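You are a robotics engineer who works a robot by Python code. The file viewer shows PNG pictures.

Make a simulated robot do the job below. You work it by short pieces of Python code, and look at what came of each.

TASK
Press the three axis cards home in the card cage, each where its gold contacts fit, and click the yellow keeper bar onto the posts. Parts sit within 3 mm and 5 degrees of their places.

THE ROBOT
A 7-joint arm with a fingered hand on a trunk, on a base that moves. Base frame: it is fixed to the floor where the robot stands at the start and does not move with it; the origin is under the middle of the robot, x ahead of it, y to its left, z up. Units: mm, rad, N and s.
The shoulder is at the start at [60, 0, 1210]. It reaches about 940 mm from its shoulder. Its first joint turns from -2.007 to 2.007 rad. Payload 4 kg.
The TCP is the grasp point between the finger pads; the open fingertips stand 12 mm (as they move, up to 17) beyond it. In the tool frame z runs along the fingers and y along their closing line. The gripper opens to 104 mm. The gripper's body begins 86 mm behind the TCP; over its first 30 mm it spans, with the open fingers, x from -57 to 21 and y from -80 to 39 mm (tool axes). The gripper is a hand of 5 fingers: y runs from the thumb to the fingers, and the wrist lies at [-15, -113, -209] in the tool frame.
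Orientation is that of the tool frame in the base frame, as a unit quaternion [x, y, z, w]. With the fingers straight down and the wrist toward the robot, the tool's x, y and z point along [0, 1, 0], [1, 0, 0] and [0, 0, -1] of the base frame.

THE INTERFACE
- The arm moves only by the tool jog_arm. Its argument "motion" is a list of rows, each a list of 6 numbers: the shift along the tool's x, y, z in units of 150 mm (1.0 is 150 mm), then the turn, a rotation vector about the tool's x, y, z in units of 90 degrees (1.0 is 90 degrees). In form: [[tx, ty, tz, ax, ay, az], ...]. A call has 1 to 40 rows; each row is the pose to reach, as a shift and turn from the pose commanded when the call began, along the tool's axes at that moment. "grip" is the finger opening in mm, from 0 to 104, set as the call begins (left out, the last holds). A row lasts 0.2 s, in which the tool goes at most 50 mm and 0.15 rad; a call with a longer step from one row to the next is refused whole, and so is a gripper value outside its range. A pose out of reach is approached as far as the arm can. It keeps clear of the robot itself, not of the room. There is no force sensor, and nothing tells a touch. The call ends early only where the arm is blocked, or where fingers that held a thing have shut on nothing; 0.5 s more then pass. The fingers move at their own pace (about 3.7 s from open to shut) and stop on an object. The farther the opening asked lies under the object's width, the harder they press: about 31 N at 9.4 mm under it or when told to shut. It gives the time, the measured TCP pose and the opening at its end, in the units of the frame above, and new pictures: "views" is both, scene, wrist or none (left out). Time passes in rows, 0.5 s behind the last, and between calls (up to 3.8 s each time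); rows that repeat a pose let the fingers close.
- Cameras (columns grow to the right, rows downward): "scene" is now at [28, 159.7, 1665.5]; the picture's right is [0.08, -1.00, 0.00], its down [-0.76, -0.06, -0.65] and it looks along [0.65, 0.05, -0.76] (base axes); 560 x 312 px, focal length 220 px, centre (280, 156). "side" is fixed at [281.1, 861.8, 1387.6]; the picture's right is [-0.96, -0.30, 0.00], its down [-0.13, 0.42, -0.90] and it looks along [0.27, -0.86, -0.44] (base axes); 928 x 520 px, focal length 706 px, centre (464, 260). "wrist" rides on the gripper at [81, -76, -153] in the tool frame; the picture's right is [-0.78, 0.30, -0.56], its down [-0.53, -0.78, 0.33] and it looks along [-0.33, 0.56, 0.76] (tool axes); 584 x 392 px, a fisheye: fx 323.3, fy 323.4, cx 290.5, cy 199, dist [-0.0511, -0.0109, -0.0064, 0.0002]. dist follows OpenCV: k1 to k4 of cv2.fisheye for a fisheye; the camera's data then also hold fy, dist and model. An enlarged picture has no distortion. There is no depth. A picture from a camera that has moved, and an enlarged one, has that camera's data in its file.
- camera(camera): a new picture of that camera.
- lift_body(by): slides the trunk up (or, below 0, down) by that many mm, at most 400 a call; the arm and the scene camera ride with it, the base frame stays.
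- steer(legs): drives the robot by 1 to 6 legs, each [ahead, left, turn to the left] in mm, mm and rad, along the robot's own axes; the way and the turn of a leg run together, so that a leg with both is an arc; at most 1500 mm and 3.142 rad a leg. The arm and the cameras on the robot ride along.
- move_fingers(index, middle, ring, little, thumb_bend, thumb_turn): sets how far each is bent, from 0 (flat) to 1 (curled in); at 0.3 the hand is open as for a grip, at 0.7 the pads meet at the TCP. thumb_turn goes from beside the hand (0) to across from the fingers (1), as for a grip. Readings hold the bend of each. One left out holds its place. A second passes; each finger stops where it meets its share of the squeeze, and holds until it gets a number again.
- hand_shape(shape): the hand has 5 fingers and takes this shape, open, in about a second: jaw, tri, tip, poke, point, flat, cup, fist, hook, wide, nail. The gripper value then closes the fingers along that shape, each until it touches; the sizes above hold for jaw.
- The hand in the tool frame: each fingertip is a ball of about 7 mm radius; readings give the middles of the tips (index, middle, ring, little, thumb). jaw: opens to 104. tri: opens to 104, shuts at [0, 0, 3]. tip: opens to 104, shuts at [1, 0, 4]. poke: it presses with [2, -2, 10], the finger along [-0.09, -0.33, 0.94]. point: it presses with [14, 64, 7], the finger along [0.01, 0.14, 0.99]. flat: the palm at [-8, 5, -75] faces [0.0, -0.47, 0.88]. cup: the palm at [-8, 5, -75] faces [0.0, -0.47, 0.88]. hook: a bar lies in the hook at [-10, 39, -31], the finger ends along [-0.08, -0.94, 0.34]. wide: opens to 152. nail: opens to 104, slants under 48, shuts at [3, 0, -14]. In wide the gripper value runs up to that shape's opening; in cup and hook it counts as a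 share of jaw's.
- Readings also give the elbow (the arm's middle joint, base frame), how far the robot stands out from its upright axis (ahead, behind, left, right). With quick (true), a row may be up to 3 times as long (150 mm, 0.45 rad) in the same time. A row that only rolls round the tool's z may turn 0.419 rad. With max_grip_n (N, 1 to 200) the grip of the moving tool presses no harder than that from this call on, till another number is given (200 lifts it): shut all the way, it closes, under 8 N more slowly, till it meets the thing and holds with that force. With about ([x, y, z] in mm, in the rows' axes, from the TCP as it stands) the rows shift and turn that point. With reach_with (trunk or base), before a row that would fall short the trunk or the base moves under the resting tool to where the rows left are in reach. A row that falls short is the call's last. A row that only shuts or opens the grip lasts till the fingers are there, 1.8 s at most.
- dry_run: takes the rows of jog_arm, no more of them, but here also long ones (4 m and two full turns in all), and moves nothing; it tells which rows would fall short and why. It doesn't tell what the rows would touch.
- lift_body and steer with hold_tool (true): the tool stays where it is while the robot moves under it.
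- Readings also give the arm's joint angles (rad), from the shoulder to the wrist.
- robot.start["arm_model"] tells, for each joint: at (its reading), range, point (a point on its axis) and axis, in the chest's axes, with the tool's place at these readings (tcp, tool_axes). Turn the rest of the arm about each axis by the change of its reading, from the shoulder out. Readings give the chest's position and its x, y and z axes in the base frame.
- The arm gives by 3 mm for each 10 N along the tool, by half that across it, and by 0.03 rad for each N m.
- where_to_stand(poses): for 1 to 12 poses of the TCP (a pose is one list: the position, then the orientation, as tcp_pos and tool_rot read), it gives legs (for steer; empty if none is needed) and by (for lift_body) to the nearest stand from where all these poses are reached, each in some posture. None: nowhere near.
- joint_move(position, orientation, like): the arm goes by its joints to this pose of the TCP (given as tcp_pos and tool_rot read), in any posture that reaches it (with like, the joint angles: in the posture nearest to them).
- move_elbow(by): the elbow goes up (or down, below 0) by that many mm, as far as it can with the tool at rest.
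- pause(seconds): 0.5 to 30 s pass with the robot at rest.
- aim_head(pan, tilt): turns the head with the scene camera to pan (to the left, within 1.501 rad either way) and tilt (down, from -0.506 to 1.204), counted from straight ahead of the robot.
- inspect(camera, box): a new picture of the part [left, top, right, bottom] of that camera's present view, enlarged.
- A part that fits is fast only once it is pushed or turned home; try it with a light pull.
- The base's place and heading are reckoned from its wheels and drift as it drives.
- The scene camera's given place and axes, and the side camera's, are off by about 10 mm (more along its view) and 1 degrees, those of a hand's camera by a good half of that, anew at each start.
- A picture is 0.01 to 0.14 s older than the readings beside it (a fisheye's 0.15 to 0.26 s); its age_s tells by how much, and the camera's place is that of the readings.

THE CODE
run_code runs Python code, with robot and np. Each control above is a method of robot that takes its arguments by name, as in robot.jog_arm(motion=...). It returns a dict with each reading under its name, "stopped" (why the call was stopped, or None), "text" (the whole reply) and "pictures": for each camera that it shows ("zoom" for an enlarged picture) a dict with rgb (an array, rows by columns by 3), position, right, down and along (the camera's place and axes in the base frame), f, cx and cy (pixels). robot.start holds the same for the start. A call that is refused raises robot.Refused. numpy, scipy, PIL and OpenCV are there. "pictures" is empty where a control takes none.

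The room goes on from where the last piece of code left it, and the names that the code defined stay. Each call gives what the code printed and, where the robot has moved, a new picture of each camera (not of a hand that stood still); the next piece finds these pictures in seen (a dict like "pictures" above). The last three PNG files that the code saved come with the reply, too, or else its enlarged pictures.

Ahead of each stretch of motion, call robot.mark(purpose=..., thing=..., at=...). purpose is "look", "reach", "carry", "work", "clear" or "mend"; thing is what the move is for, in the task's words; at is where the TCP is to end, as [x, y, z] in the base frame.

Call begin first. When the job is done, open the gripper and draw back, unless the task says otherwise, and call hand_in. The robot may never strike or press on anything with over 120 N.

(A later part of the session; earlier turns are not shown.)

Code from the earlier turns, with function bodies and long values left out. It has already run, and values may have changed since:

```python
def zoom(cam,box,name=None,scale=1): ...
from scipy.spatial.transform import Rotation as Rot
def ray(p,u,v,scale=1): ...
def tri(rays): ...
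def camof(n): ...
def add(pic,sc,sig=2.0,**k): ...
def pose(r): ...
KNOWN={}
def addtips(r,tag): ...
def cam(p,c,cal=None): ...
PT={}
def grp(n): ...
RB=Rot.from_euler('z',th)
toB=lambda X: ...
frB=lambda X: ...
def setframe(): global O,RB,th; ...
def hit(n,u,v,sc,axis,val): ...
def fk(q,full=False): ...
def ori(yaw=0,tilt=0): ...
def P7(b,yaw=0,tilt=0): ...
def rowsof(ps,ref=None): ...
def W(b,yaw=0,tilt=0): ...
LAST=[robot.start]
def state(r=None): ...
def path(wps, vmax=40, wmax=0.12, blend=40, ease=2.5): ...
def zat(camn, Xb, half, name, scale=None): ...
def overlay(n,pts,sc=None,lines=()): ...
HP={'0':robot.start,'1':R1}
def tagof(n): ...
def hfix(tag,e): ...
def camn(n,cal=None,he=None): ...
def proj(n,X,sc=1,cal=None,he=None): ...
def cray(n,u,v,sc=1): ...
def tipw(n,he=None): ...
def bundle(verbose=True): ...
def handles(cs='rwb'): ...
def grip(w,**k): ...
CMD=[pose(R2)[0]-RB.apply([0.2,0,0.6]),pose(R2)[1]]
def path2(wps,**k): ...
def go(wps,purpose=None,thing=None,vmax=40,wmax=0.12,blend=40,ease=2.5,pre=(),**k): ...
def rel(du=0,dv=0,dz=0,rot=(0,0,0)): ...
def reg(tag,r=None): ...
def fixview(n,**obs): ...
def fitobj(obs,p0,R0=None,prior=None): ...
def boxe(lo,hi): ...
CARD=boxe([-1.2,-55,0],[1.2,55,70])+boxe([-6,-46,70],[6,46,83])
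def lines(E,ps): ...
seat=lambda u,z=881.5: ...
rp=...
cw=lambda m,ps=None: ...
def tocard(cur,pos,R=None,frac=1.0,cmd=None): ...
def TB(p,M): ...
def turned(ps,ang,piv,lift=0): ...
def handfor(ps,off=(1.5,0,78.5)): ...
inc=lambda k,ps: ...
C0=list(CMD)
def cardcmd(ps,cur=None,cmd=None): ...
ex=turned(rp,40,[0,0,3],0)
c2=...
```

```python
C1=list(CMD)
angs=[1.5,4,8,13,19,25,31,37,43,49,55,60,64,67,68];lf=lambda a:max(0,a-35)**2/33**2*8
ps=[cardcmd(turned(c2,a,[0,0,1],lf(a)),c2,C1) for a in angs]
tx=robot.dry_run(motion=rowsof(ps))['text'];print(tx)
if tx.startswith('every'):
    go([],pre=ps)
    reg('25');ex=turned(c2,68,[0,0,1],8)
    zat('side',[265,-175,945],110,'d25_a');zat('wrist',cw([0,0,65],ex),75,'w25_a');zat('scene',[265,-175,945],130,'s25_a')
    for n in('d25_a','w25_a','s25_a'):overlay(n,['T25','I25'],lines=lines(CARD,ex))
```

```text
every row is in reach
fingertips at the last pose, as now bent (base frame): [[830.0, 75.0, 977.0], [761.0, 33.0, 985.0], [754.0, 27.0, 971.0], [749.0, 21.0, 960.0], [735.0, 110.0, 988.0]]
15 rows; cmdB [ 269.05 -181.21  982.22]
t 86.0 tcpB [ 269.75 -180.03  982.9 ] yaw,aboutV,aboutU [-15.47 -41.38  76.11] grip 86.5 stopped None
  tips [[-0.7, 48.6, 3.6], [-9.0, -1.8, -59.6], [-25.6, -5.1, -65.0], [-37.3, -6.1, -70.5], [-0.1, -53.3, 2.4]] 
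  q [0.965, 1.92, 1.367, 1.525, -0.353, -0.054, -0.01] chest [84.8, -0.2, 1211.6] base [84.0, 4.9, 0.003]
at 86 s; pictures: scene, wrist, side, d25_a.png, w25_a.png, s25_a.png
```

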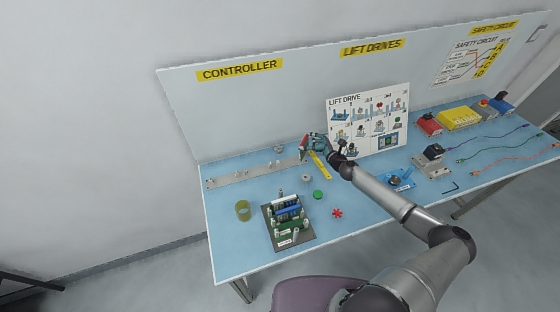

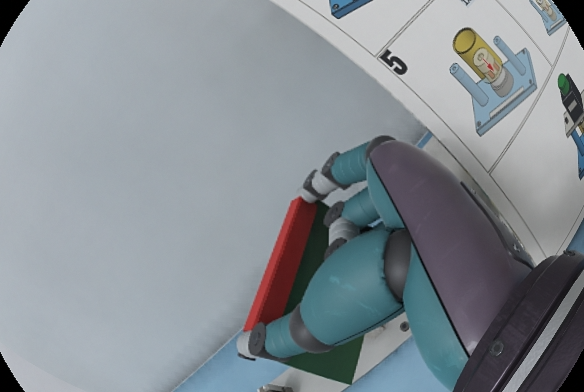

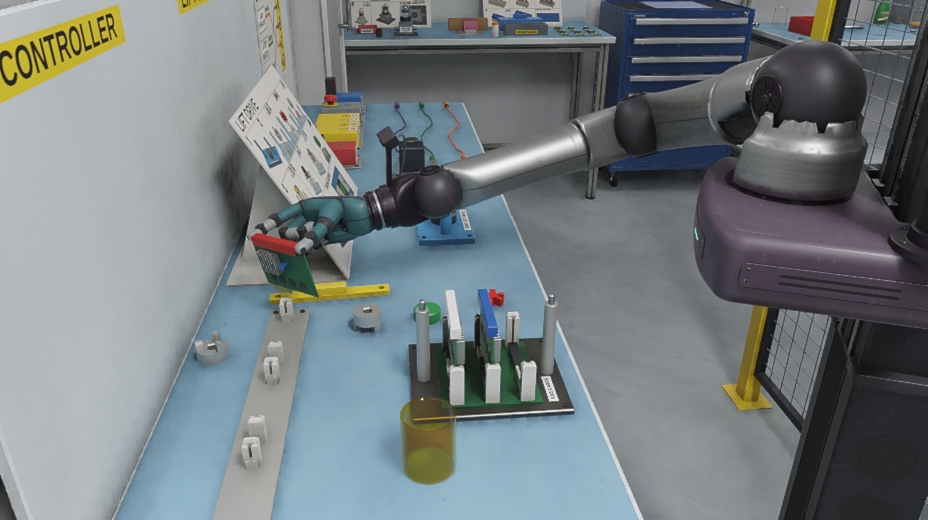

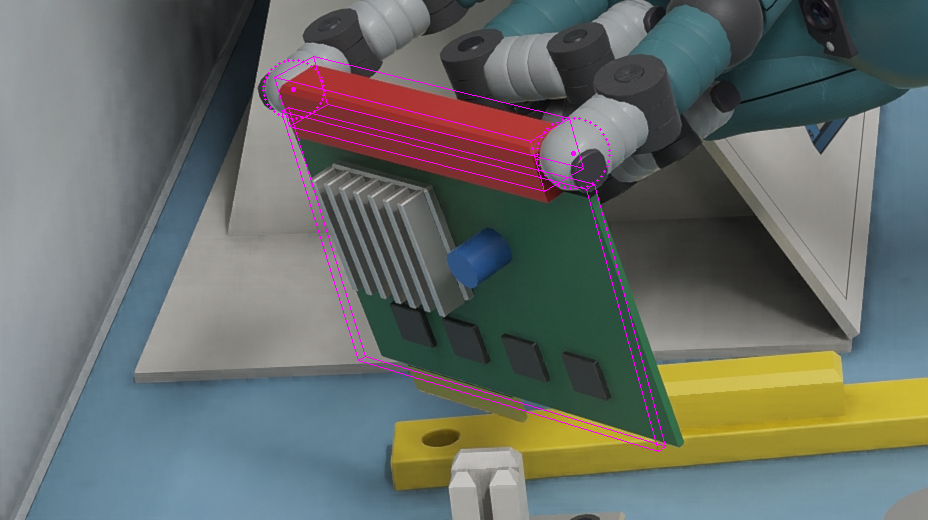

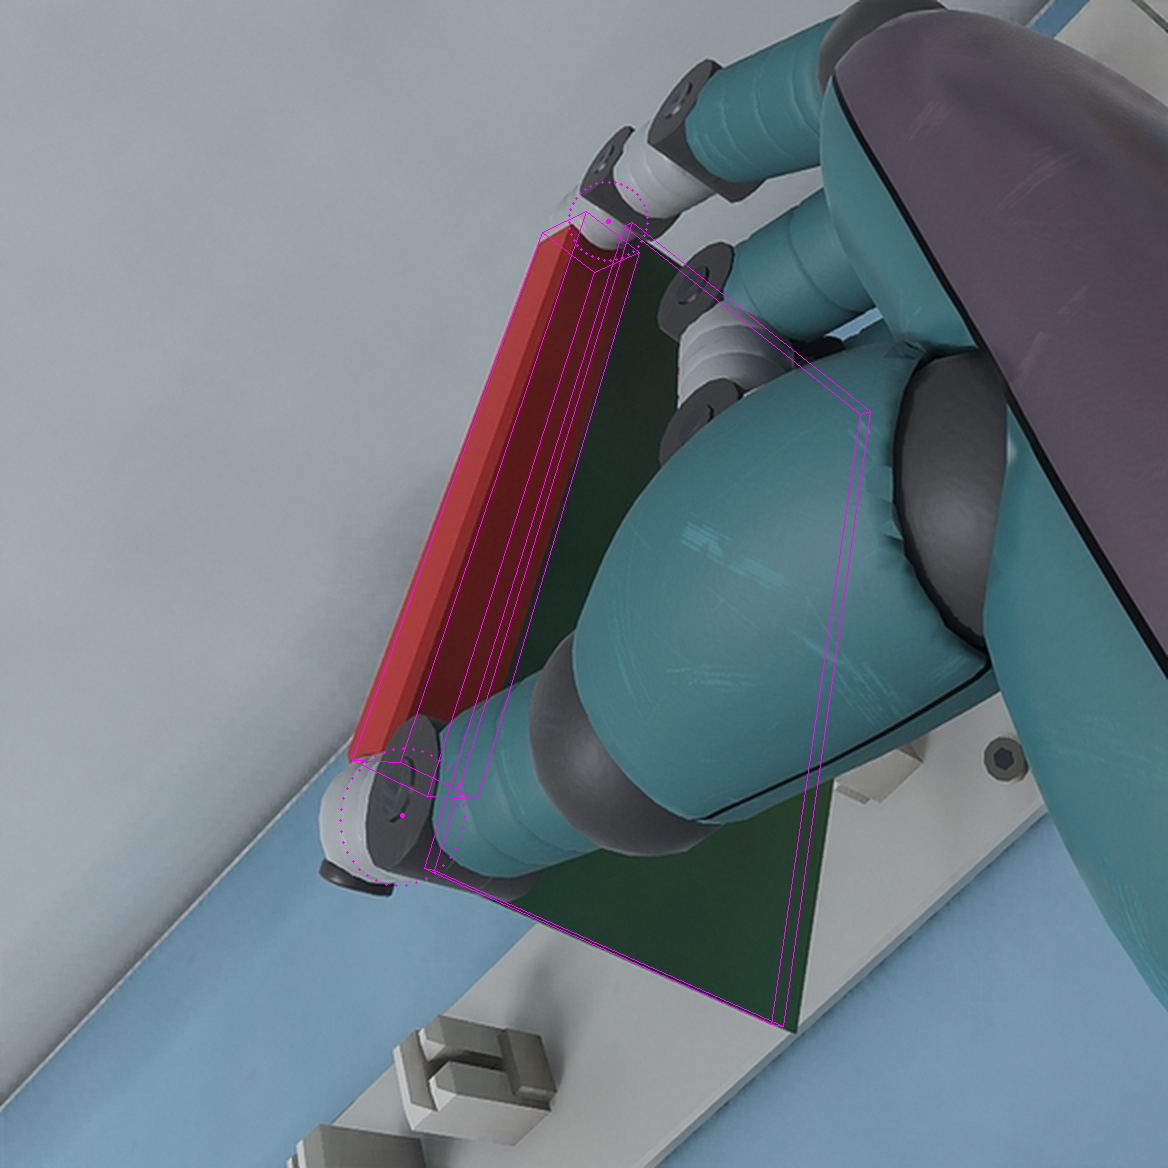

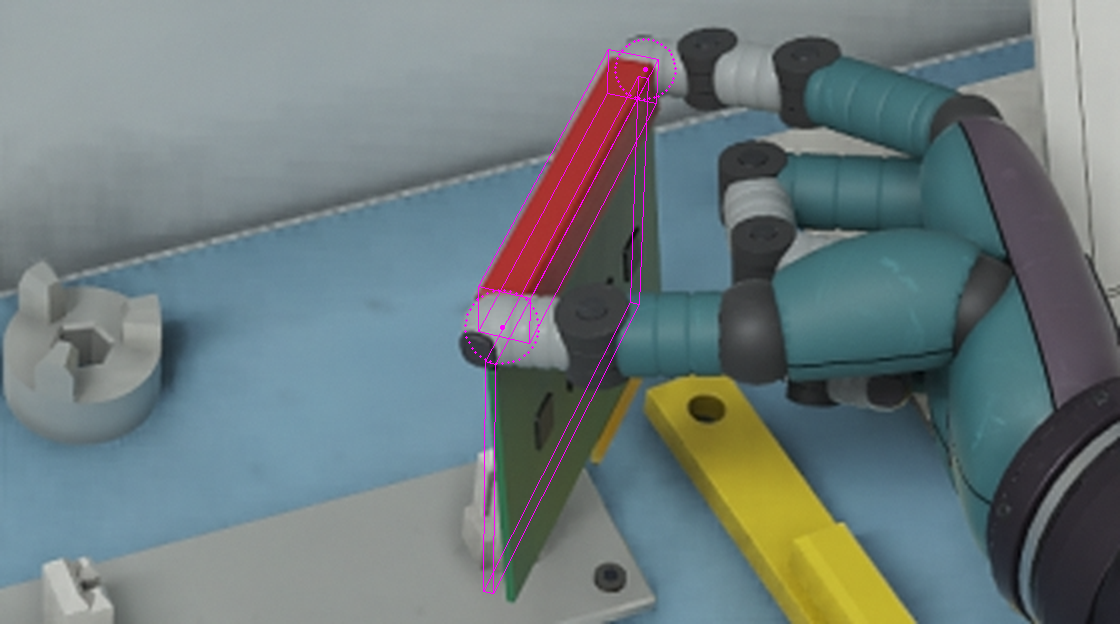

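```python
fixview('s25_a',rscrN=(611,575),holeF=(706,408))
c3=fitobj([('d25_a',[-1.2,-55,0],(675,446)),('d25_a',[-1.2,55,0],(381,356)),('d25_a',[-6,-46,70],(551,201)),('d25_a',[-6,46,70],(296,139)),('d25_a',[-6,46,83],(280,92)),('d25_a',[-1.2,-55,70],(584,191)),
('s25_a',[1.2,-55,0],(516,602)),('s25_a',[-6,46,83],(610,58)),('s25_a',[6,46,83],(657,62)),('s25_a',[-6,-46,83],(480,289)),('s25_a',[-1.2,-55,70],(488,362))],ex[0],ex[1])
print(inc('T25',c3),inc('I25',c3));print(c3[1].as_matrix().T)
print('elbow',toB(LAST[0]['elbow']))
def chestT():
    r=LAST[0];return np.array(r['chest position']),np.array(r['chest axes']).T
def simik(ps,q=None):
    q=np.array(LAST[0]['joint angles'] if q is None else q,float);c,A=chestT();out=[]
    for P,R in ps:
        Pt=A.T@(P-c);Mt=A.T@R.as_matrix()
        for it in range(8):
            def err(q):
                p,M=fk(q);return np.r_[(Pt-p)/300,Rot.from_matrix(Mt@M.T).as_rotvec()]
            e=err(q);J=np.array([(e-err(q+1e-4*np.eye(7)[i]))/1e-4 for i in range(7)]).T
            q=q+J.T@np.linalg.solve(J@J.T+1e-4*np.eye(6),e)
        pts=fk(q,True)[2];out.append((q.copy(),toB(c+A@pts[3]),toB(c+A@pts[5])))
    return out
# check the model against the last move
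o=simik(ps,HP['24']['joint angles']);print('model',o[-1][0],o[-1][1])
C2=list(CMD)
def Rc(yaw,lean): return Rot.from_euler('z',yaw,degrees=True)*Rot.from_euler('y',-lean,degrees=True)
wp=[cardcmd((np.array(p,float),Rc(y,l)),c3,C2) for p,y,l in(([255,-165,975],-140,9),([258,-20,985],-165,8),([265,190,985],-180,7),([268.8,190,950],-180,7))]
ps2=path2(wp,vmax=24,wmax=0.1,blend=30,ease=3);print(len(ps2))
fin=[cardcmd((np.array([268.8,190,z]),Rc(-180,7)),c3,C2) for z in(930,910,890,876)]
for q,e,w in simik(ps2+fin)[::3]+simik(ps2+fin)[-1:]:print(q,e,w)
print(robot.dry_run(motion=rowsof(ps2+fin))['text'])
```

```text
shift s25_a [[ 1.76 -2.8 ]
 [ 0.98 -2.07]]
pos [ 255.25 -180.05  905.23] rot(u,v,z) [-2.55  3.5   0.01] res [2.7 4.2 5.2 2.1 4.2 3.3 0.2 0.8 2.2 1.9 1.2]
[  1.51 -51.33  78.59] [ 1.32 50.58 78.33]
[[-0.65 -0.74  0.18]
 [ 0.73 -0.68 -0.11]
 [ 0.2   0.06  0.98]]
elbow [-291.29 -330.08 1089.2 ]
model [ 0.97  1.92  1.37  1.52 -0.34 -0.04 -0.03] [-288.09 -333.29 1090.24]
22
[ 0.97  1.92  1.37  1.54 -0.35 -0.07 -0.01] [-288.96 -334.48 1092.95] [  44.09 -253.26 1022.1 ]
[ 0.98  1.86  1.37  1.72 -0.34 -0.33 -0.02] [-290.23 -341.42 1113.04] [  30.2  -210.35 1061.3 ]
[ 0.83  1.88  1.36  1.88 -0.28 -0.85 -0.07] [-241.3  -325.92 1106.15] [  24.5  -100.53 1073.21]
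[ 0.54  1.97  1.43  1.89 -0.31 -1.36 -0.12] [-162.57 -271.13 1074.85] [  30.94   20.57 1076.24]
[ 0.26  2.02  1.51  1.8  -0.35 -1.63 -0.12] [-103.32 -204.49 1060.87] [  39.09  114.94 1075.85]
[-0.02  2.03  1.59  1.64 -0.36 -1.82 -0.11] [ -61.12 -127.24 1057.77] [  48.25  204.86 1074.64]
[-0.3   2.01  1.67  1.42 -0.36 -1.94 -0.07] [ -38.39  -43.59 1062.59] [  59.25  292.44 1071.9 ]
[-0.34  2.05  1.66  1.33 -0.37 -1.91 -0.01] [ -43.54  -30.03 1050.03] [  64.09  302.86 1038.38]
[-0.37  2.13  1.62  1.23 -0.4  -1.85  0.1 ] [ -56.72  -22.16 1026.34] [ 64.09 302.86 978.38]
[-0.37  2.15  1.62  1.2  -0.41 -1.84  0.12] [ -59.85  -19.52 1021.29] [ 64.09 302.87 964.38]
every row is in reach
fingertips at the last pose, as now bent (base frame): [[665.0, 386.0, 954.0], [587.0, 409.0, 953.0], [579.0, 408.0, 938.0], [572.0, 407.0, 926.0], [625.0, 480.0, 954.0]]
at 86 s; pictures: scene, wrist, side
```

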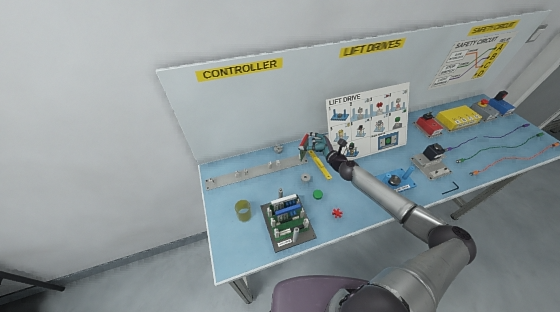

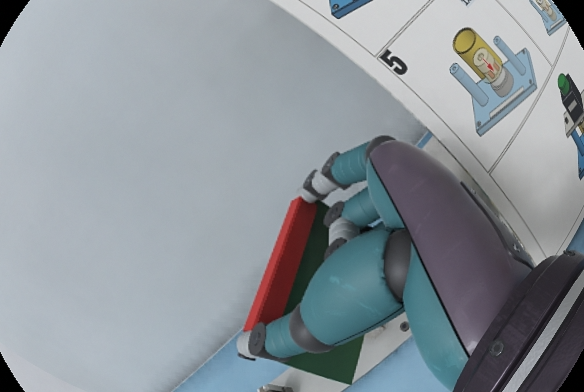

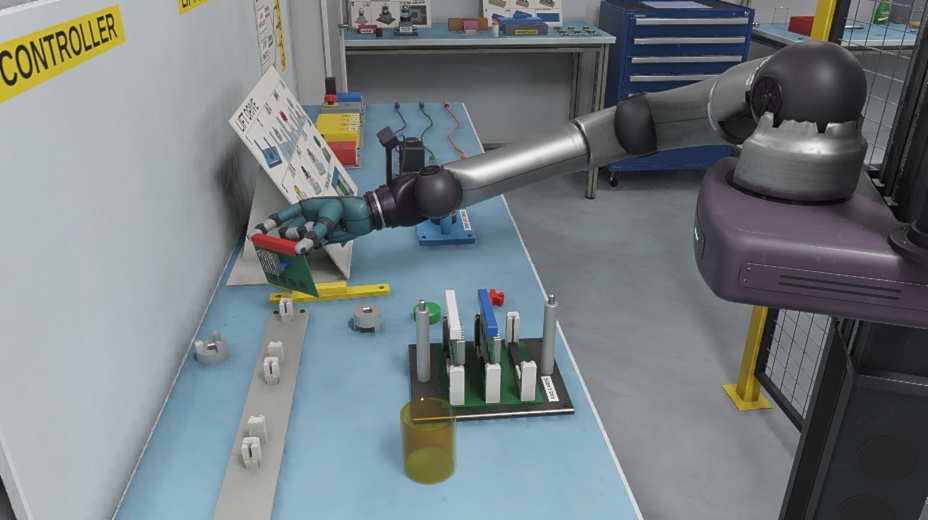

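```python
def simelbow(q,dz):
    q=np.array(q,float);P,M,pts=fk(q,True);z0=pts[3][2]
    for z in np.linspace(z0,z0+dz,60)[1:]:
        for it in range(6):
            def err(q):
                p,m,pt=fk(q,True);return np.r_[(P-p)/300,Rot.from_matrix(M@m.T).as_rotvec(),(z-pt[3][2])/300]
            e=err(q);J=np.array([(e-err(q+1e-4*np.eye(7)[i]))/1e-4 for i in range(7)]).T
            q=q+J.T@np.linalg.solve(J@J.T+1e-4*np.eye(7),e)
    return q
def dense(a,wps,**k):
    keep=list(CMD);CMD[:]=a
    try:return path2(wps,**k)
    finally:CMD[:]=keep
A1=cardcmd((np.array([256,-90,985.]),Rc(-152,9)),c3,C2)
wpA=[cardcmd((np.array([255,-172,960.]),Rc(-137,10)),c3,C2),A1]
wpB=[cardcmd((np.array(p,float),Rc(y,l)),c3,C2) for p,y,l in(([265,190,985],-180,8),([268.8,190,915],-180,8))]
o=simik(path2(wpA,vmax=24));print('A',o[-1])
for dz in(250,330,400):
    q=simelbow(o[-1][0],dz);print('dz',dz,q)
    fin=cardcmd((np.array([268.8,190,876.]),Rc(-180,7)),c3,C2)
    o2=simik(dense(A1,wpB+[fin],vmax=30),q)
    for x in o2[::5]+o2[-1:]:print('  ',*x)
    o3=simik(dense(fin,[(fin[0]+RB.apply([-35,0,15]),fin[1]),W([250,190,1040]),W([269,188,957])],vmax=30),o2[-1][0]);print('  regrasp',*o3[-1],'minq6',min(abs(x[0][5]) for x in o3))
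    o4=simik(dense(W([269,188,957]),[W([260,188,1040],0),W([190,150,1095],-50),W([50,50,1100],-140),W([-41,2,1090],-180),W([-41,2,960],-180)],vmax=30),o3[-1][0]);print('  cage',*o4[-1])
```

```text
A (array([ 0.79,  1.86,  1.37,  1.9 , -0.25, -0.92, -0.08]), array([-229.62, -323.12, 1111.01]), array([  25.1 ,  -84.96, 1080.47]))
dz 250 [ 0.36  1.13  0.68  1.9  -0.16 -1.11  0.9 ]
   [ 0.34  1.13  0.69  1.91 -0.11 -1.14  0.88] [-119.37 -225.67 1359.68] [  25.42  -72.26 1080.33]
   [-0.07  1.27  0.86  1.8   0.38 -1.59  0.66] [ -37.68 -121.54 1315.28] [  38.04  124.86 1078.45]
   [-0.48  1.47  0.95  1.36  0.59 -1.86  0.56] [  -6.14   15.73 1245.64] [  63.01  301.28 1055.33]
   [-0.55  1.65  0.88  1.2   0.52 -1.81  0.65] [  -8.3    38.75 1182.37] [ 64.11 302.9  964.37]
  regrasp [-0.32  1.11  0.72  1.36  1.53 -0.66 -1.74] [ -40.28  -37.61 1365.87] [ 155.54  172.99 1166.28] minq6 0.6565530625262727
  cage [-0.13  0.81  0.43  1.82  2.9  -1.23  0.3 ] [-108.83  -80.23 1452.45] [  72.52   16.91 1169.23]
dz 330 [-0.43  0.86 -0.44  1.99 -0.07 -1.18  1.88]
   [-0.55  0.99 -0.36  1.91  0.1  -1.14  1.75] [ -63.21   32.58 1402.29] [  25.42  -72.24 1080.27]
   [-0.91  1.   -0.21  1.8   0.9  -1.09  1.31] [ -96.25  130.83 1401.62] [  38.05  124.89 1078.41]
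   [-1.09  1.18 -0.06  1.36  1.45 -1.29  0.9 ] [-102.41  193.14 1344.23] [  63.02  301.3  1055.32]
   [-1.09  1.42 -0.07  1.2   1.44 -1.31  0.98] [ -85.87  207.44 1265.89] [ 64.12 302.91 964.36]
  regrasp [-1.11  1.07 -0.6   1.36  0.8   0.27 -0.17] [-121.25  189.05 1380.  ] [ 155.51  173.08 1166.25] minq6 0.01783401399000637
  cage [-1.36  1.49 -1.38  1.82  1.05  1.8   2.29] [-153.68  274.3  1241.01] [  72.56   17.02 1169.2 ]
dz 400 [ 39.85  -0.52  93.34 -33.74   1.54  -0.62  15.86]
   [ 40.5   -0.95  94.14 -33.32   3.19  -1.16  14.12] [ -68.95  -29.73 1414.69] [  25.42  -72.24 1080.29]
   [ 40.16  -0.98  94.32 -33.21   3.95  -1.24  13.74] [ -73.     67.68 1405.43] [  38.05  124.89 1078.42]
   [ 39.93  -1.19  94.46 -32.78   4.4   -1.45  13.43] [ -69.04  146.66 1340.25] [  63.02  301.3  1055.32]
   [ 39.91  -1.42  94.43 -32.61   4.37  -1.46  13.51] [ -55.13  164.08 1262.76] [ 64.12 302.91 964.36]
  regrasp [ 40.2   -0.98  94.42 -32.78   5.17  -0.36  10.69] [ -70.79   56.36 1406.51] [ 155.54  172.98 1166.28] minq6 0.09909149632800628
  cage [ 40.24  -0.77  94.08 -33.24   6.43  -1.21  12.51] [-115.59   36.58 1463.83] [  72.5    16.91 1169.25]
at 86 s; pictures: none, as the robot has not moved
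```

```python
go(wpA,'mend','red axis card',vmax=20,wmax=0.08,blend=30,ease=3)
print('elbow',toB(LAST[0]['elbow']))
if not LAST[0]['stopped']:
    r=robot.move_elbow(by=290);LAST[0]=r;state();print('elbow',toB(r['elbow']));print(r['text'][-300:])
    reg('26')
    zat('wrist',toB(r['tcp_pos'])+[0,0,-13],75,'w26_a')
```

```text
10 rows; cmdB [ 262.93  -88.92 1062.92]
t 88.6 tcpB [ 265.19  -86.   1063.2 ] yaw,aboutV,aboutU [-16.47 -61.14  71.41] grip 86.5 stopped None
  tips [[-0.7, 48.6, 3.6], [-9.0, -1.8, -59.6], [-25.6, -5.1, -65.0], [-37.3, -6.1, -70.5], [-0.1, -53.3, 2.4]] 
  q [0.787, 1.88, 1.393, 1.899, -0.243, -0.918, -0.11] chest [83.2, 1.0, 1208.6] base [84.0, 4.9, 0.003]
elbow [-229.33 -320.72 1102.4 ]
t 90.9 tcpB [ 264.87  -85.97 1063.6 ] yaw,aboutV,aboutU [-16.52 -60.99  70.96] grip 86.5 stopped None
  tips [[-0.7, 48.6, 3.6], [-9.0, -1.8, -59.6], [-25.6, -5.1, -65.0], [-37.3, -6.1, -70.5], [-0.1, -53.3, 2.4]] 
  q [0.201, 1.03, 0.489, 1.899, -0.112, -1.126, 1.086] chest [84.7, 0.8, 1210.4] base [84.0, 4.9, 0.003]
elbow [-105.49 -180.75 1391.3 ]
438.2, -59.3, 1391.3]
trunk travel left (down, up): [-790.0, 200.0]
robot x, y, heading: [84.0, 4.9, 0.003]
stands out: [711.0, 276.0, 276.0, 276.0]
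chest position: [84.7, 0.8, 1210.4]
chest axes: [[1.0, -0.0004, -0.0018], [0.0004, 1.0, -0.0006], [0.0018, 0.0006, 1.0]]
head pan, tilt: [0.077, 0.866]
at 91 s; pictures: scene, wrist, side, w26_a.png
```

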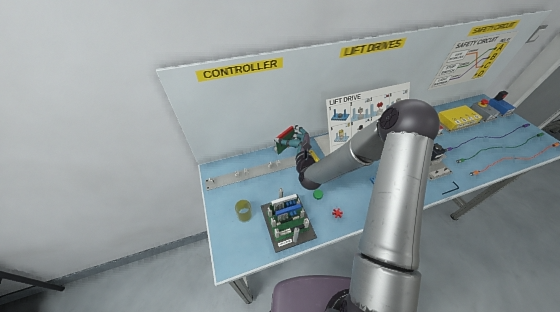

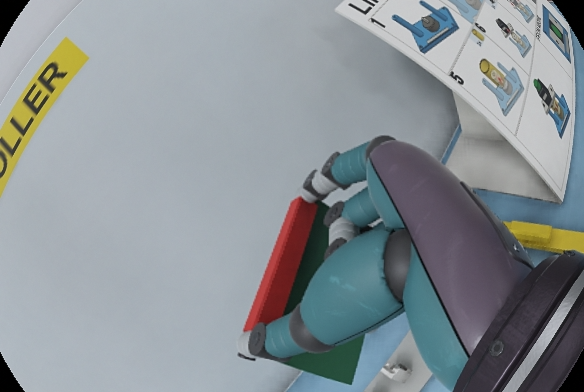

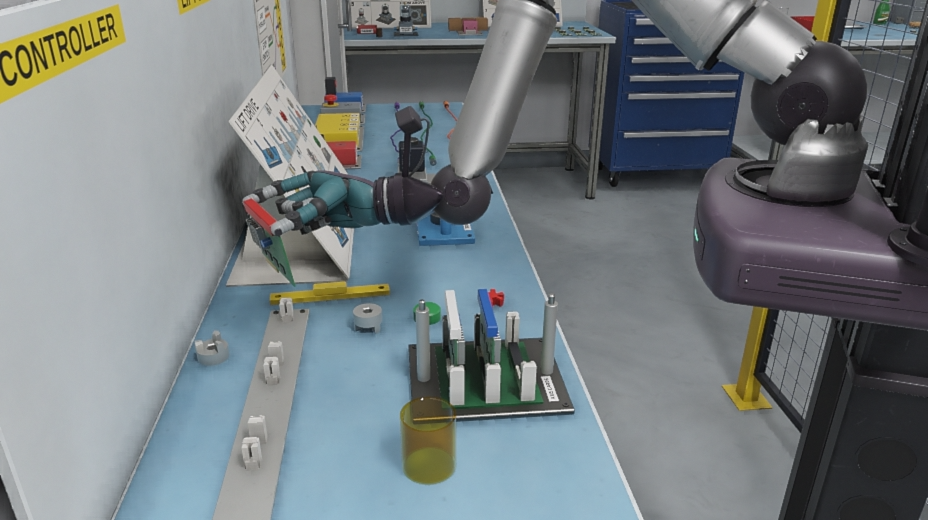

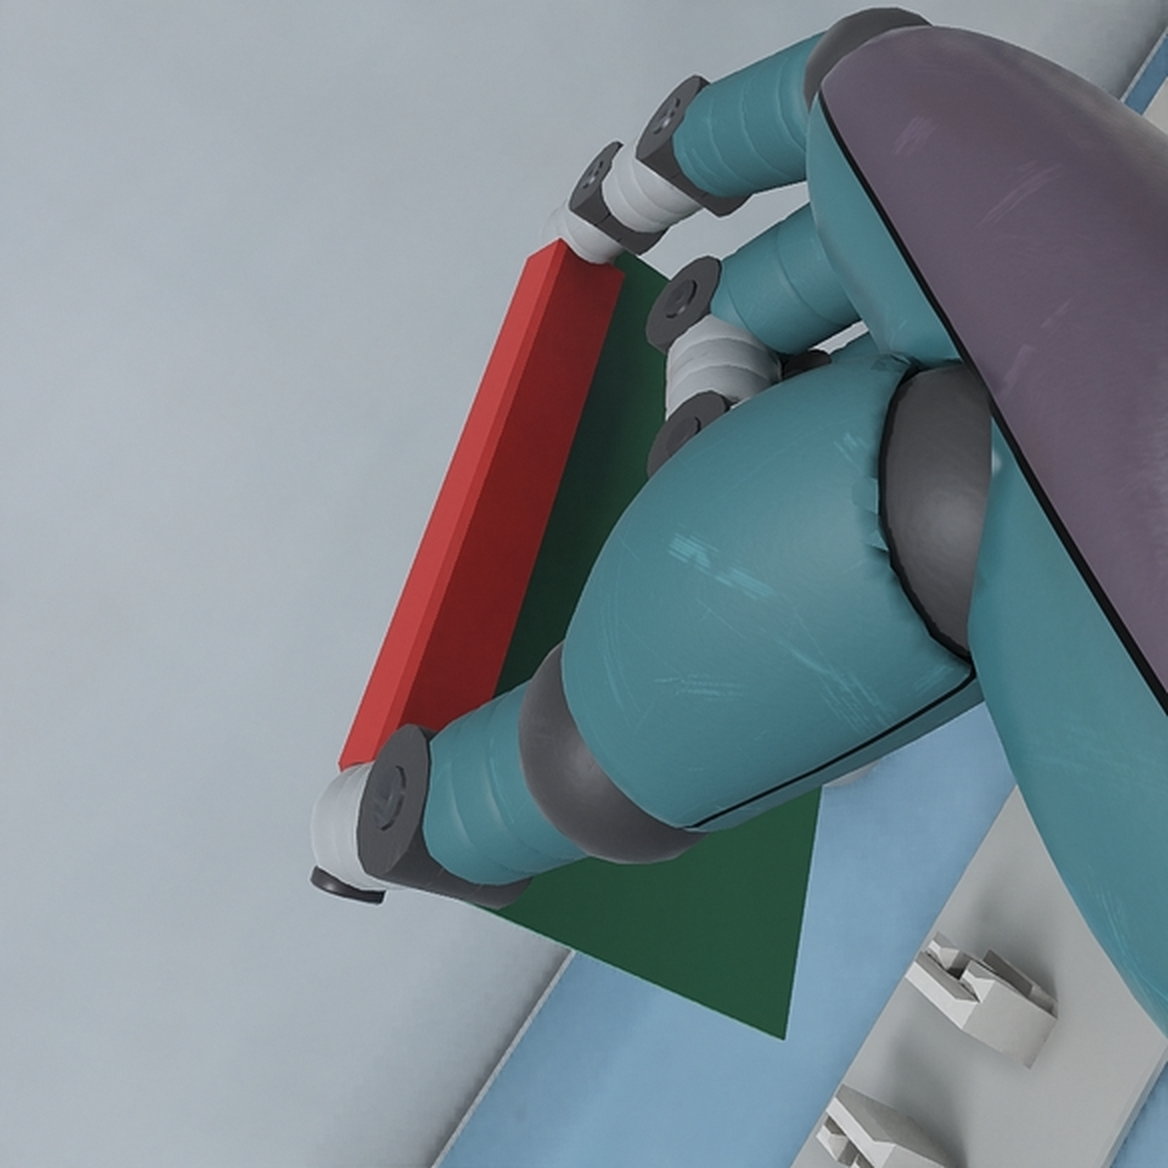

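```python
wpB=[cardcmd((np.array(p,float),Rc(y,l)),c3,C2) for p,y,l in(([265,188,990],-180,4),([267.5,189,922],-180,0))]
fin=cardcmd((np.array([268.8,190,876.]),Rc(-180,0)),c3,C2)
ps=path2(wpB,vmax=24,wmax=.08,blend=30,ease=3)
o=simik(ps+[fin])
for x in o[::3]+o[-1:]:print(*x)
tx=robot.dry_run(motion=rowsof(ps+[fin]))['text'];print(tx)
if tx.startswith('every') and min(x[1][2] for x in o)>1150:
    go(wpB,'mend','red axis card',vmax=24,wmax=.08,blend=30,ease=3);reg('27');print('elbow',toB(LAST[0]['elbow']))
    ex=(np.array([268.8,190,922.]),Rc(-180,0))
    zat('side',[268,190,945],130,'d27_a');zat('wrist',[268,200,930],85,'w27_a');zat('scene',[268,190,935],140,'s27_a')
```

```text
[ 0.19  1.03  0.49  1.91 -0.09 -1.15  1.07] [-103.23 -178.25 1389.28] [  25.18  -75.98 1080.1 ]
[ 0.03  1.07  0.57  1.91  0.19 -1.32  0.95] [ -73.97 -140.22 1377.19] [  27.34    8.53 1076.95]
[-0.16  1.15  0.67  1.83  0.44 -1.53  0.85] [ -42.98  -88.2  1352.96] [  33.4   108.19 1073.44]
[-0.35  1.25  0.75  1.66  0.62 -1.7   0.77] [ -21.81  -27.33 1322.1 ] [  43.17  206.94 1070.25]
[-0.54  1.36  0.79  1.41  0.72 -1.83  0.71] [ -14.18   36.53 1283.94] [  55.55  294.73 1058.09]
[-0.6   1.5   0.73  1.3   0.66 -1.85  0.8 ] [ -10.88   58.29 1235.37] [ 53.75 301.81 992.36]
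[-0.64  1.62  0.7   1.18  0.63 -1.82  0.84] [ -13.45   71.87 1192.71] [ 54.88 302.9  938.76]
every row is in reach
fingertips at the last pose, as now bent (base frame): [[657.0, 382.0, 955.0], [579.0, 405.0, 945.0], [572.0, 406.0, 929.0], [567.0, 405.0, 917.0], [617.0, 476.0, 954.0]]
17 rows; cmdB [261.86 186.7  999.99]
t 95.5 tcpB [ 262.73  189.83 1002.  ] yaw,aboutV,aboutU [-166.33  -89.52  -76.47] grip 86.5 stopped None
  tips [[-0.7, 48.6, 3.6], [-9.0, -1.8, -59.6], [-25.6, -5.1, -65.0], [-37.3, -6.1, -70.5], [-0.1, -53.3, 2.4]] 
  q [-0.611, 1.506, 0.724, 1.283, 0.668, -1.845, 0.812] chest [84.1, 2.9, 1210.5] base [84.0, 4.9, 0.003]
elbow [ -13.56   60.72 1233.  ]
at 96 s; pictures: scene, wrist, side, d27_a.png, w27_a.png, s27_a.png
```

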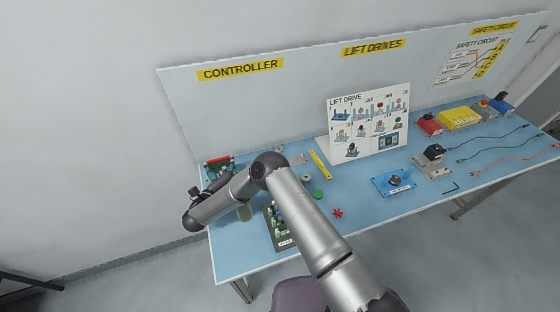

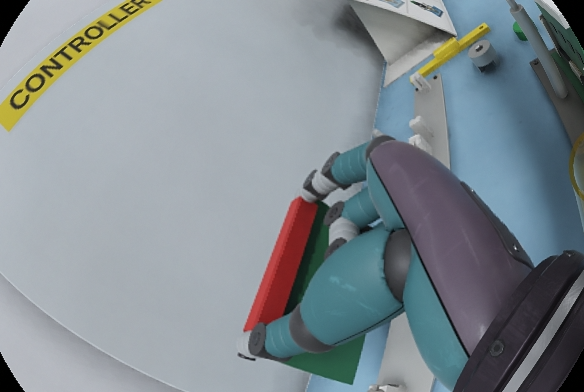

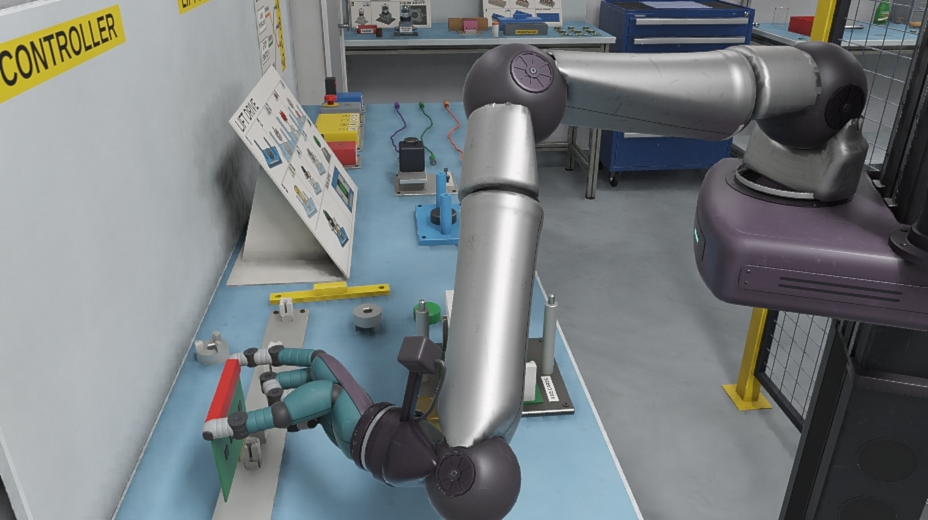

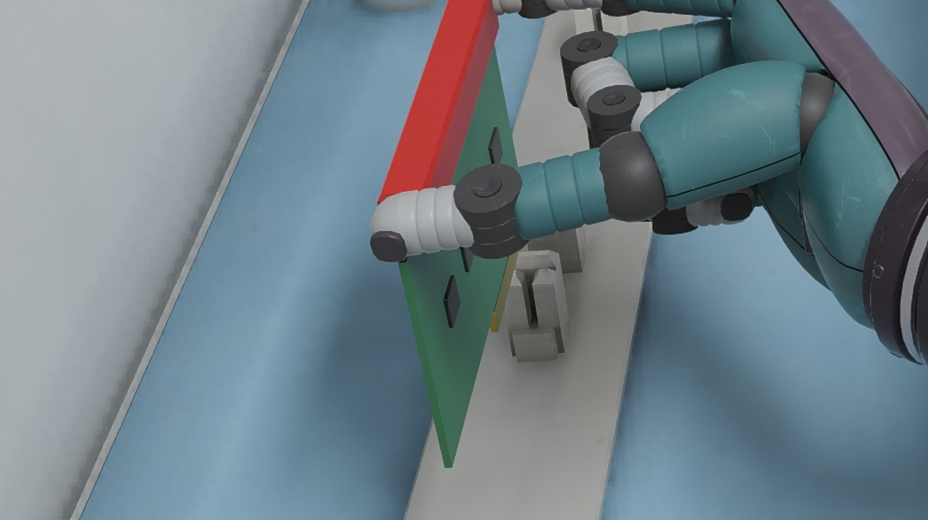

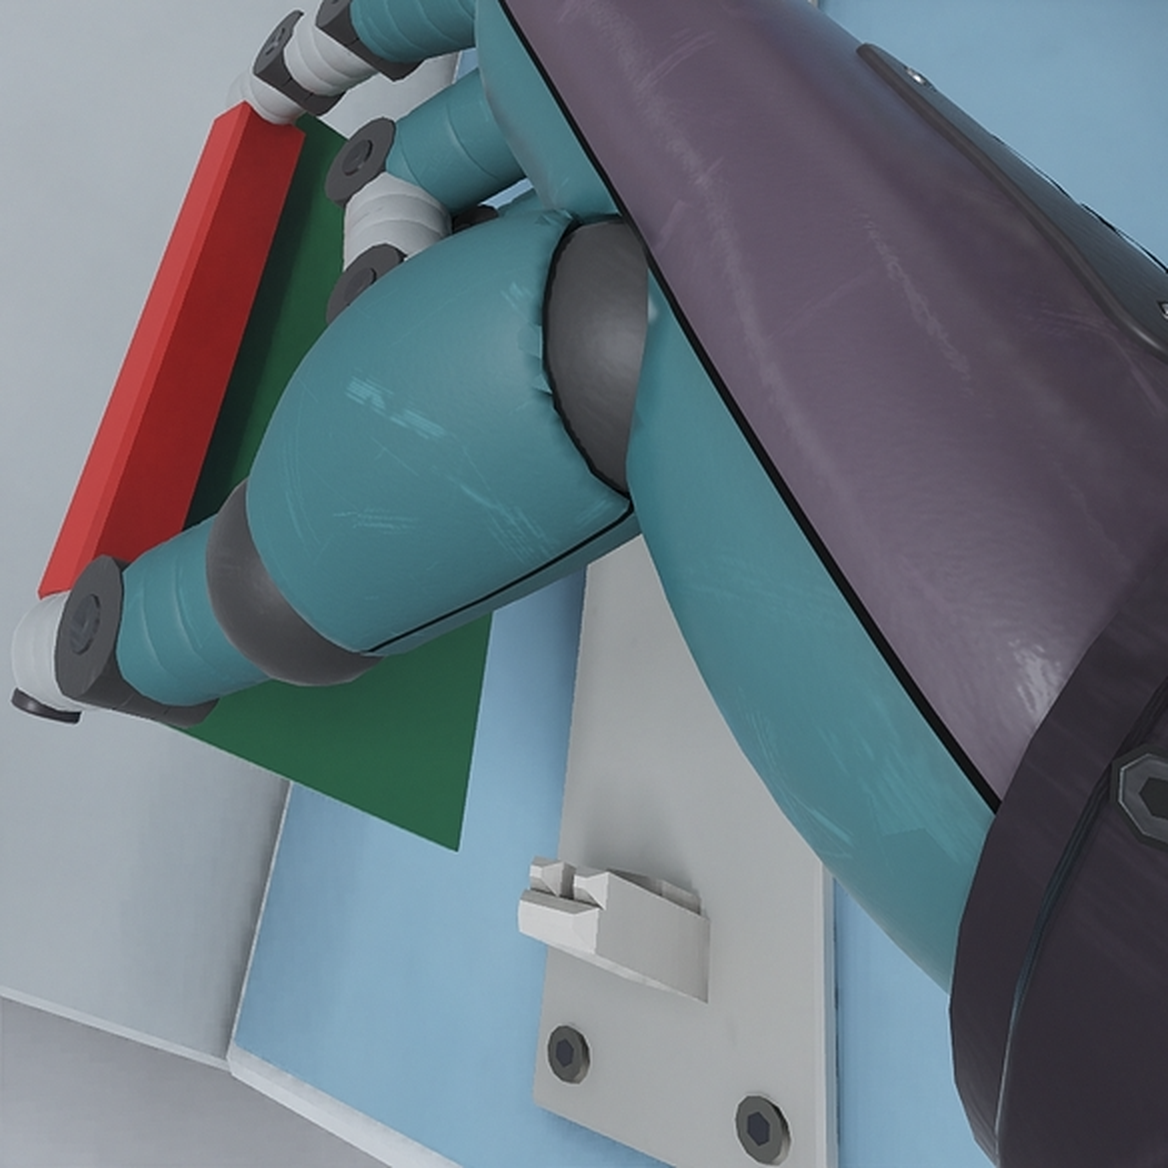

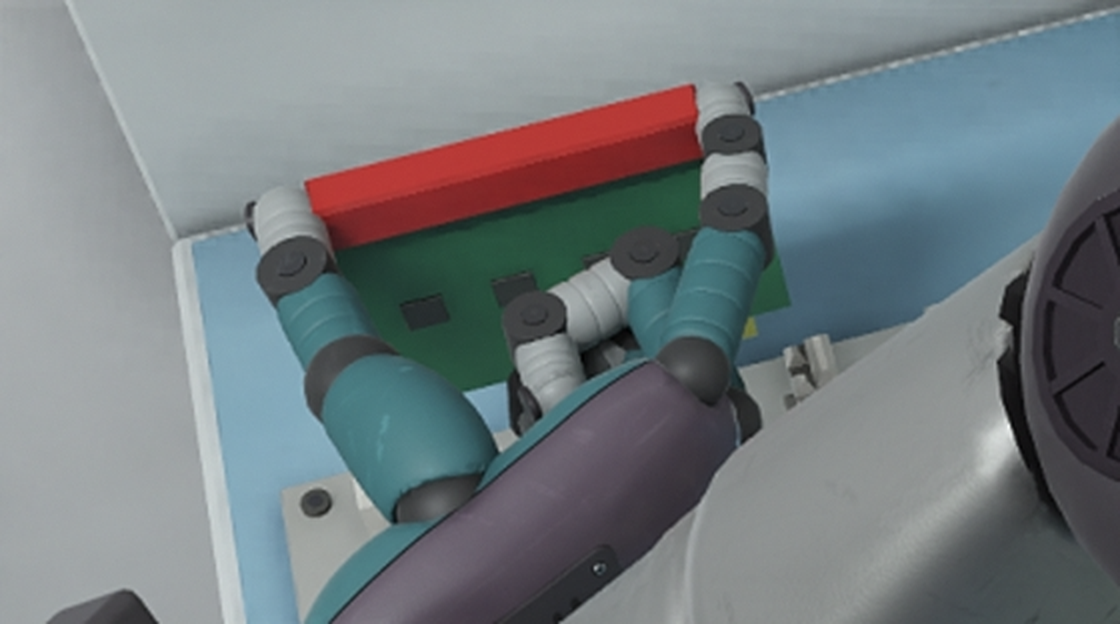

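```python
b0=fitobj([('s_blue',[6,-46,83],(284,251)),('s_blue',[6,46,83],(728,146)),('s_blue',[-6,-46,83],(276,213)),('s_blue',[-6,46,83],(718,107)),('s_blue',[6,-46,70],(296,296)),('s_blue',[6,46,70],(738,189)),('s_blue',[-1.2,-55,70],(249,286)),('s_blue',[-1.2,55,70],(775,156)),
('d_rack',[6,-46,83],(336,411)),('d_rack',[-6,-46,83],(310,412)),('d13_a',[6,-46,83],(421,491)),('d13_a',[-6,-46,83],(298,503)),('d13_a',[6,46,70],(604,20))],[269,190,875],Rc(-180,0))
PT['lscrF']=frB(hit('s_blue',221,492,2,2,PT['rscrN'][2]));PT['lscrN']=frB(hit('w3_d',284,581,2,2,PT['rscrN'][2]));print(toB(PT['lscrF']),toB(PT['lscrN']))
fixview('s27_a',lscrF=(315,501));fixview('w27_a',lscrF=(564,1053),lscrN=(758,1128))
for nm,a in {'R railN':[cray('d27_a',544,270),cray('s27_a',799,377,2)],'R railF':[cray('d27_a',519,271),cray('s27_a',791,351,2)],'L railN':[cray('w27_a',574,888,2),cray('s_blue',318,462,2)],'L railF':[cray('w27_a',529,876,2),cray('w13_a',120,405,2)]}.items():
    x,e=tri(a);print(nm,toB(x),e)
print('L rails on z',hit('w27_a',574,888,2,2,897),hit('w27_a',529,876,2,2,897))
c4=fitobj([('d27_a',[1.2,-55,0],(453,467)),('d27_a',[-1.2,-55,0],(444,467)),('d27_a',[-6,-46,83],(377,202)),('d27_a',[6,46,70],(498,39)),
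('s27_a',[-6,-46,83],(305,181)),('s27_a',[-6,46,83],(693,84)),('s27_a',[6,-46,70],(334,251)),('s27_a',[6,46,70],(706,158)),('s27_a',[1.2,55,0],(791,305)),
('w27_a',[1.2,-55,0],(458,851)),('w27_a',[-6,46,83],(215,120)),('w27_a',[6,46,70],(304,134)),('w27_a',[-6,-46,83],(39,595))],[268,190,922],Rc(-180,0))
for n in('d27_a','w27_a','s27_a'):overlay(n,[],lines=lines(CARD,c4))
```

```text
pos [265.07 189.42 875.4 ] rot(u,v,z) [-0.04  3.34 -0.19] res [1.8 2.1 1.6 1.1 0.7 1.8 3.  1.  1.5 1.1 0.3 1.2 1.7]
[284.76 265.74 866.57] [246.8  265.94 866.57]
shift s27_a [[ 2.26 -3.64]]
hand err [-2.86 -0.15 -1.86] [-0.04  0.08  0.04] res 1.1415138378464462
R railN [260.46 137.65 896.63] [0.1, 0.1]
R railF [268.19 138.01 897.52] [0.3, 0.3]
L railN [269.32 242.75 886.48] [0.1, 0.1]
L railF [271.93 244.1  895.32] [0.4, 0.4]
L rails on z [260.7  244.09 897.  ] [270.44 243.89 897.  ]
pos [265.82 190.81 920.81] rot(u,v,z) [-0.15  0.89  0.32] res [ 6.2  7.   2.2  7.3  1.8  2.9 10.2  6.5  2.1  1.   2.2  1.6  0.8]
at 96 s; pictures: d27_a.png, w27_a.png, s27_a.png
```

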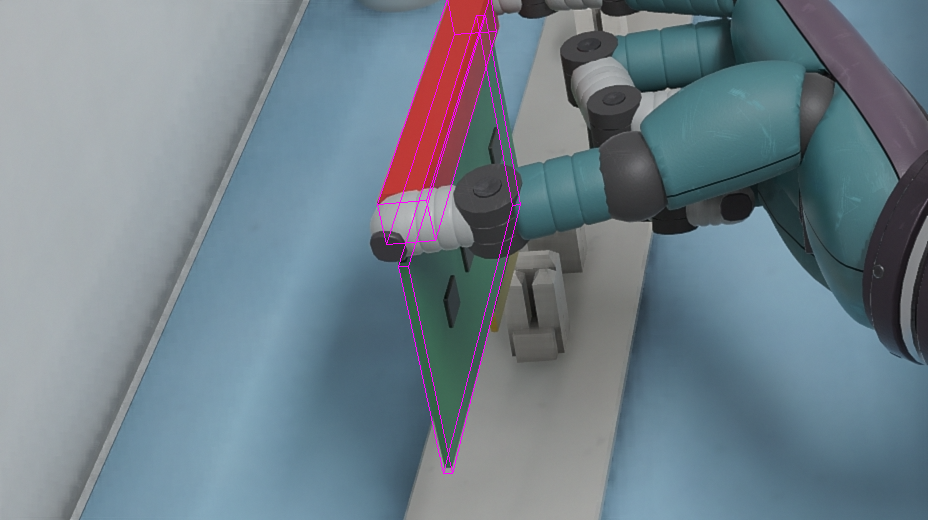

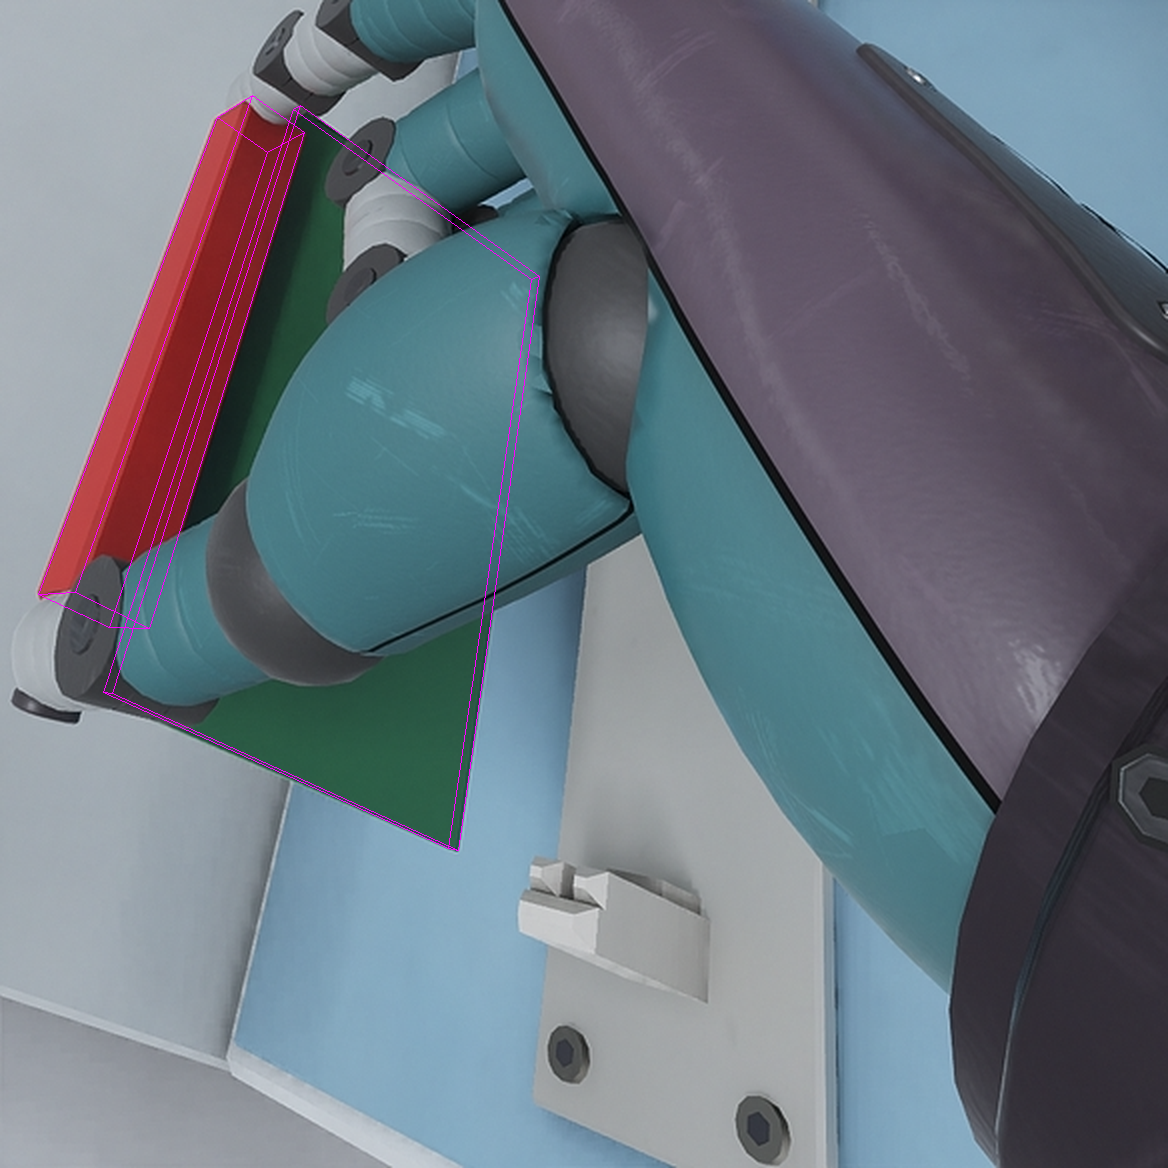

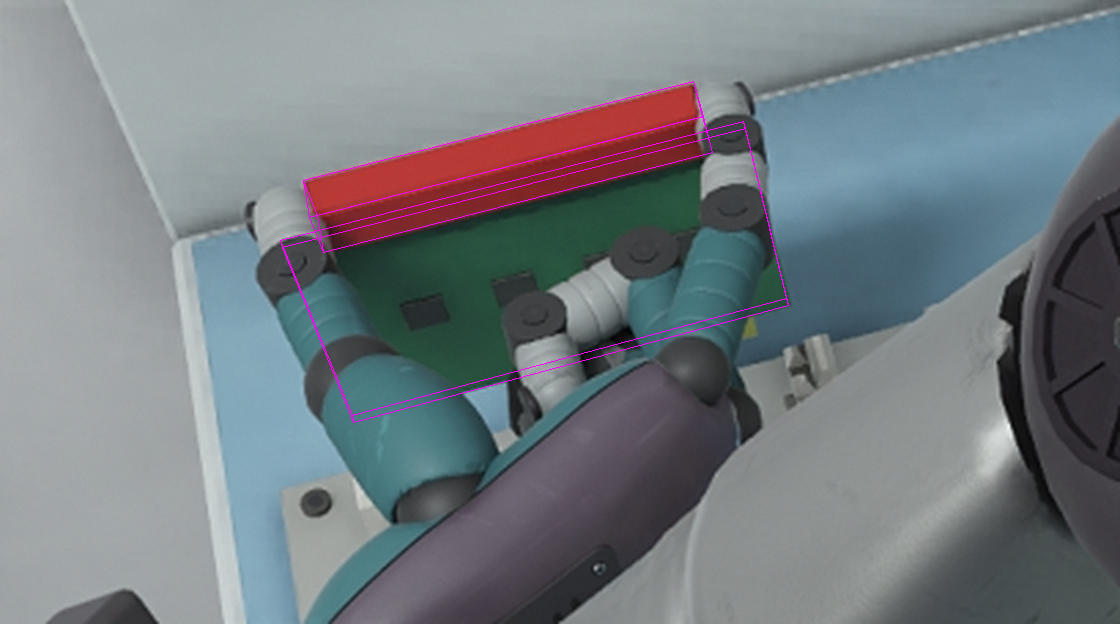

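```python
go([tocard(c4,[265.2,190.4,902],Rc(-180.3,0.9))],vmax=6,ease=1.3);reg('28')
ex=(np.array([265.2,190.4,902]),Rc(-180.3,0.9))
zat('wrist',[265,235,905],45,'w28_a');zat('side',[265,150,910],60,'d28_a');zat('scene',[268,190,925],140,'s28_a')
for n in('d28_a','w28_a','s28_a'):overlay(n,['lscrF','lscrN'],lines=lines(CARD,ex))
```

```text
5 rows; cmdB [261.21 186.12 981.18]
t 97.0 tcpB [262.78 187.64 982.6 ] yaw,aboutV,aboutU [-168.56  -88.95  -78.77] grip 86.5 stopped None
  tips [[-0.7, 48.6, 3.6], [-9.0, -1.8, -59.6], [-25.6, -5.1, -65.0], [-37.3, -6.1, -70.5], [-0.1, -53.3, 2.4]] 
  q [-0.623, 1.552, 0.714, 1.243, 0.663, -1.841, 0.827] chest [84.1, 2.9, 1210.5] base [84.0, 4.9, 0.003]
at 97 s; pictures: scene, wrist, side, d28_a.png, w28_a.png, s28_a.png
```

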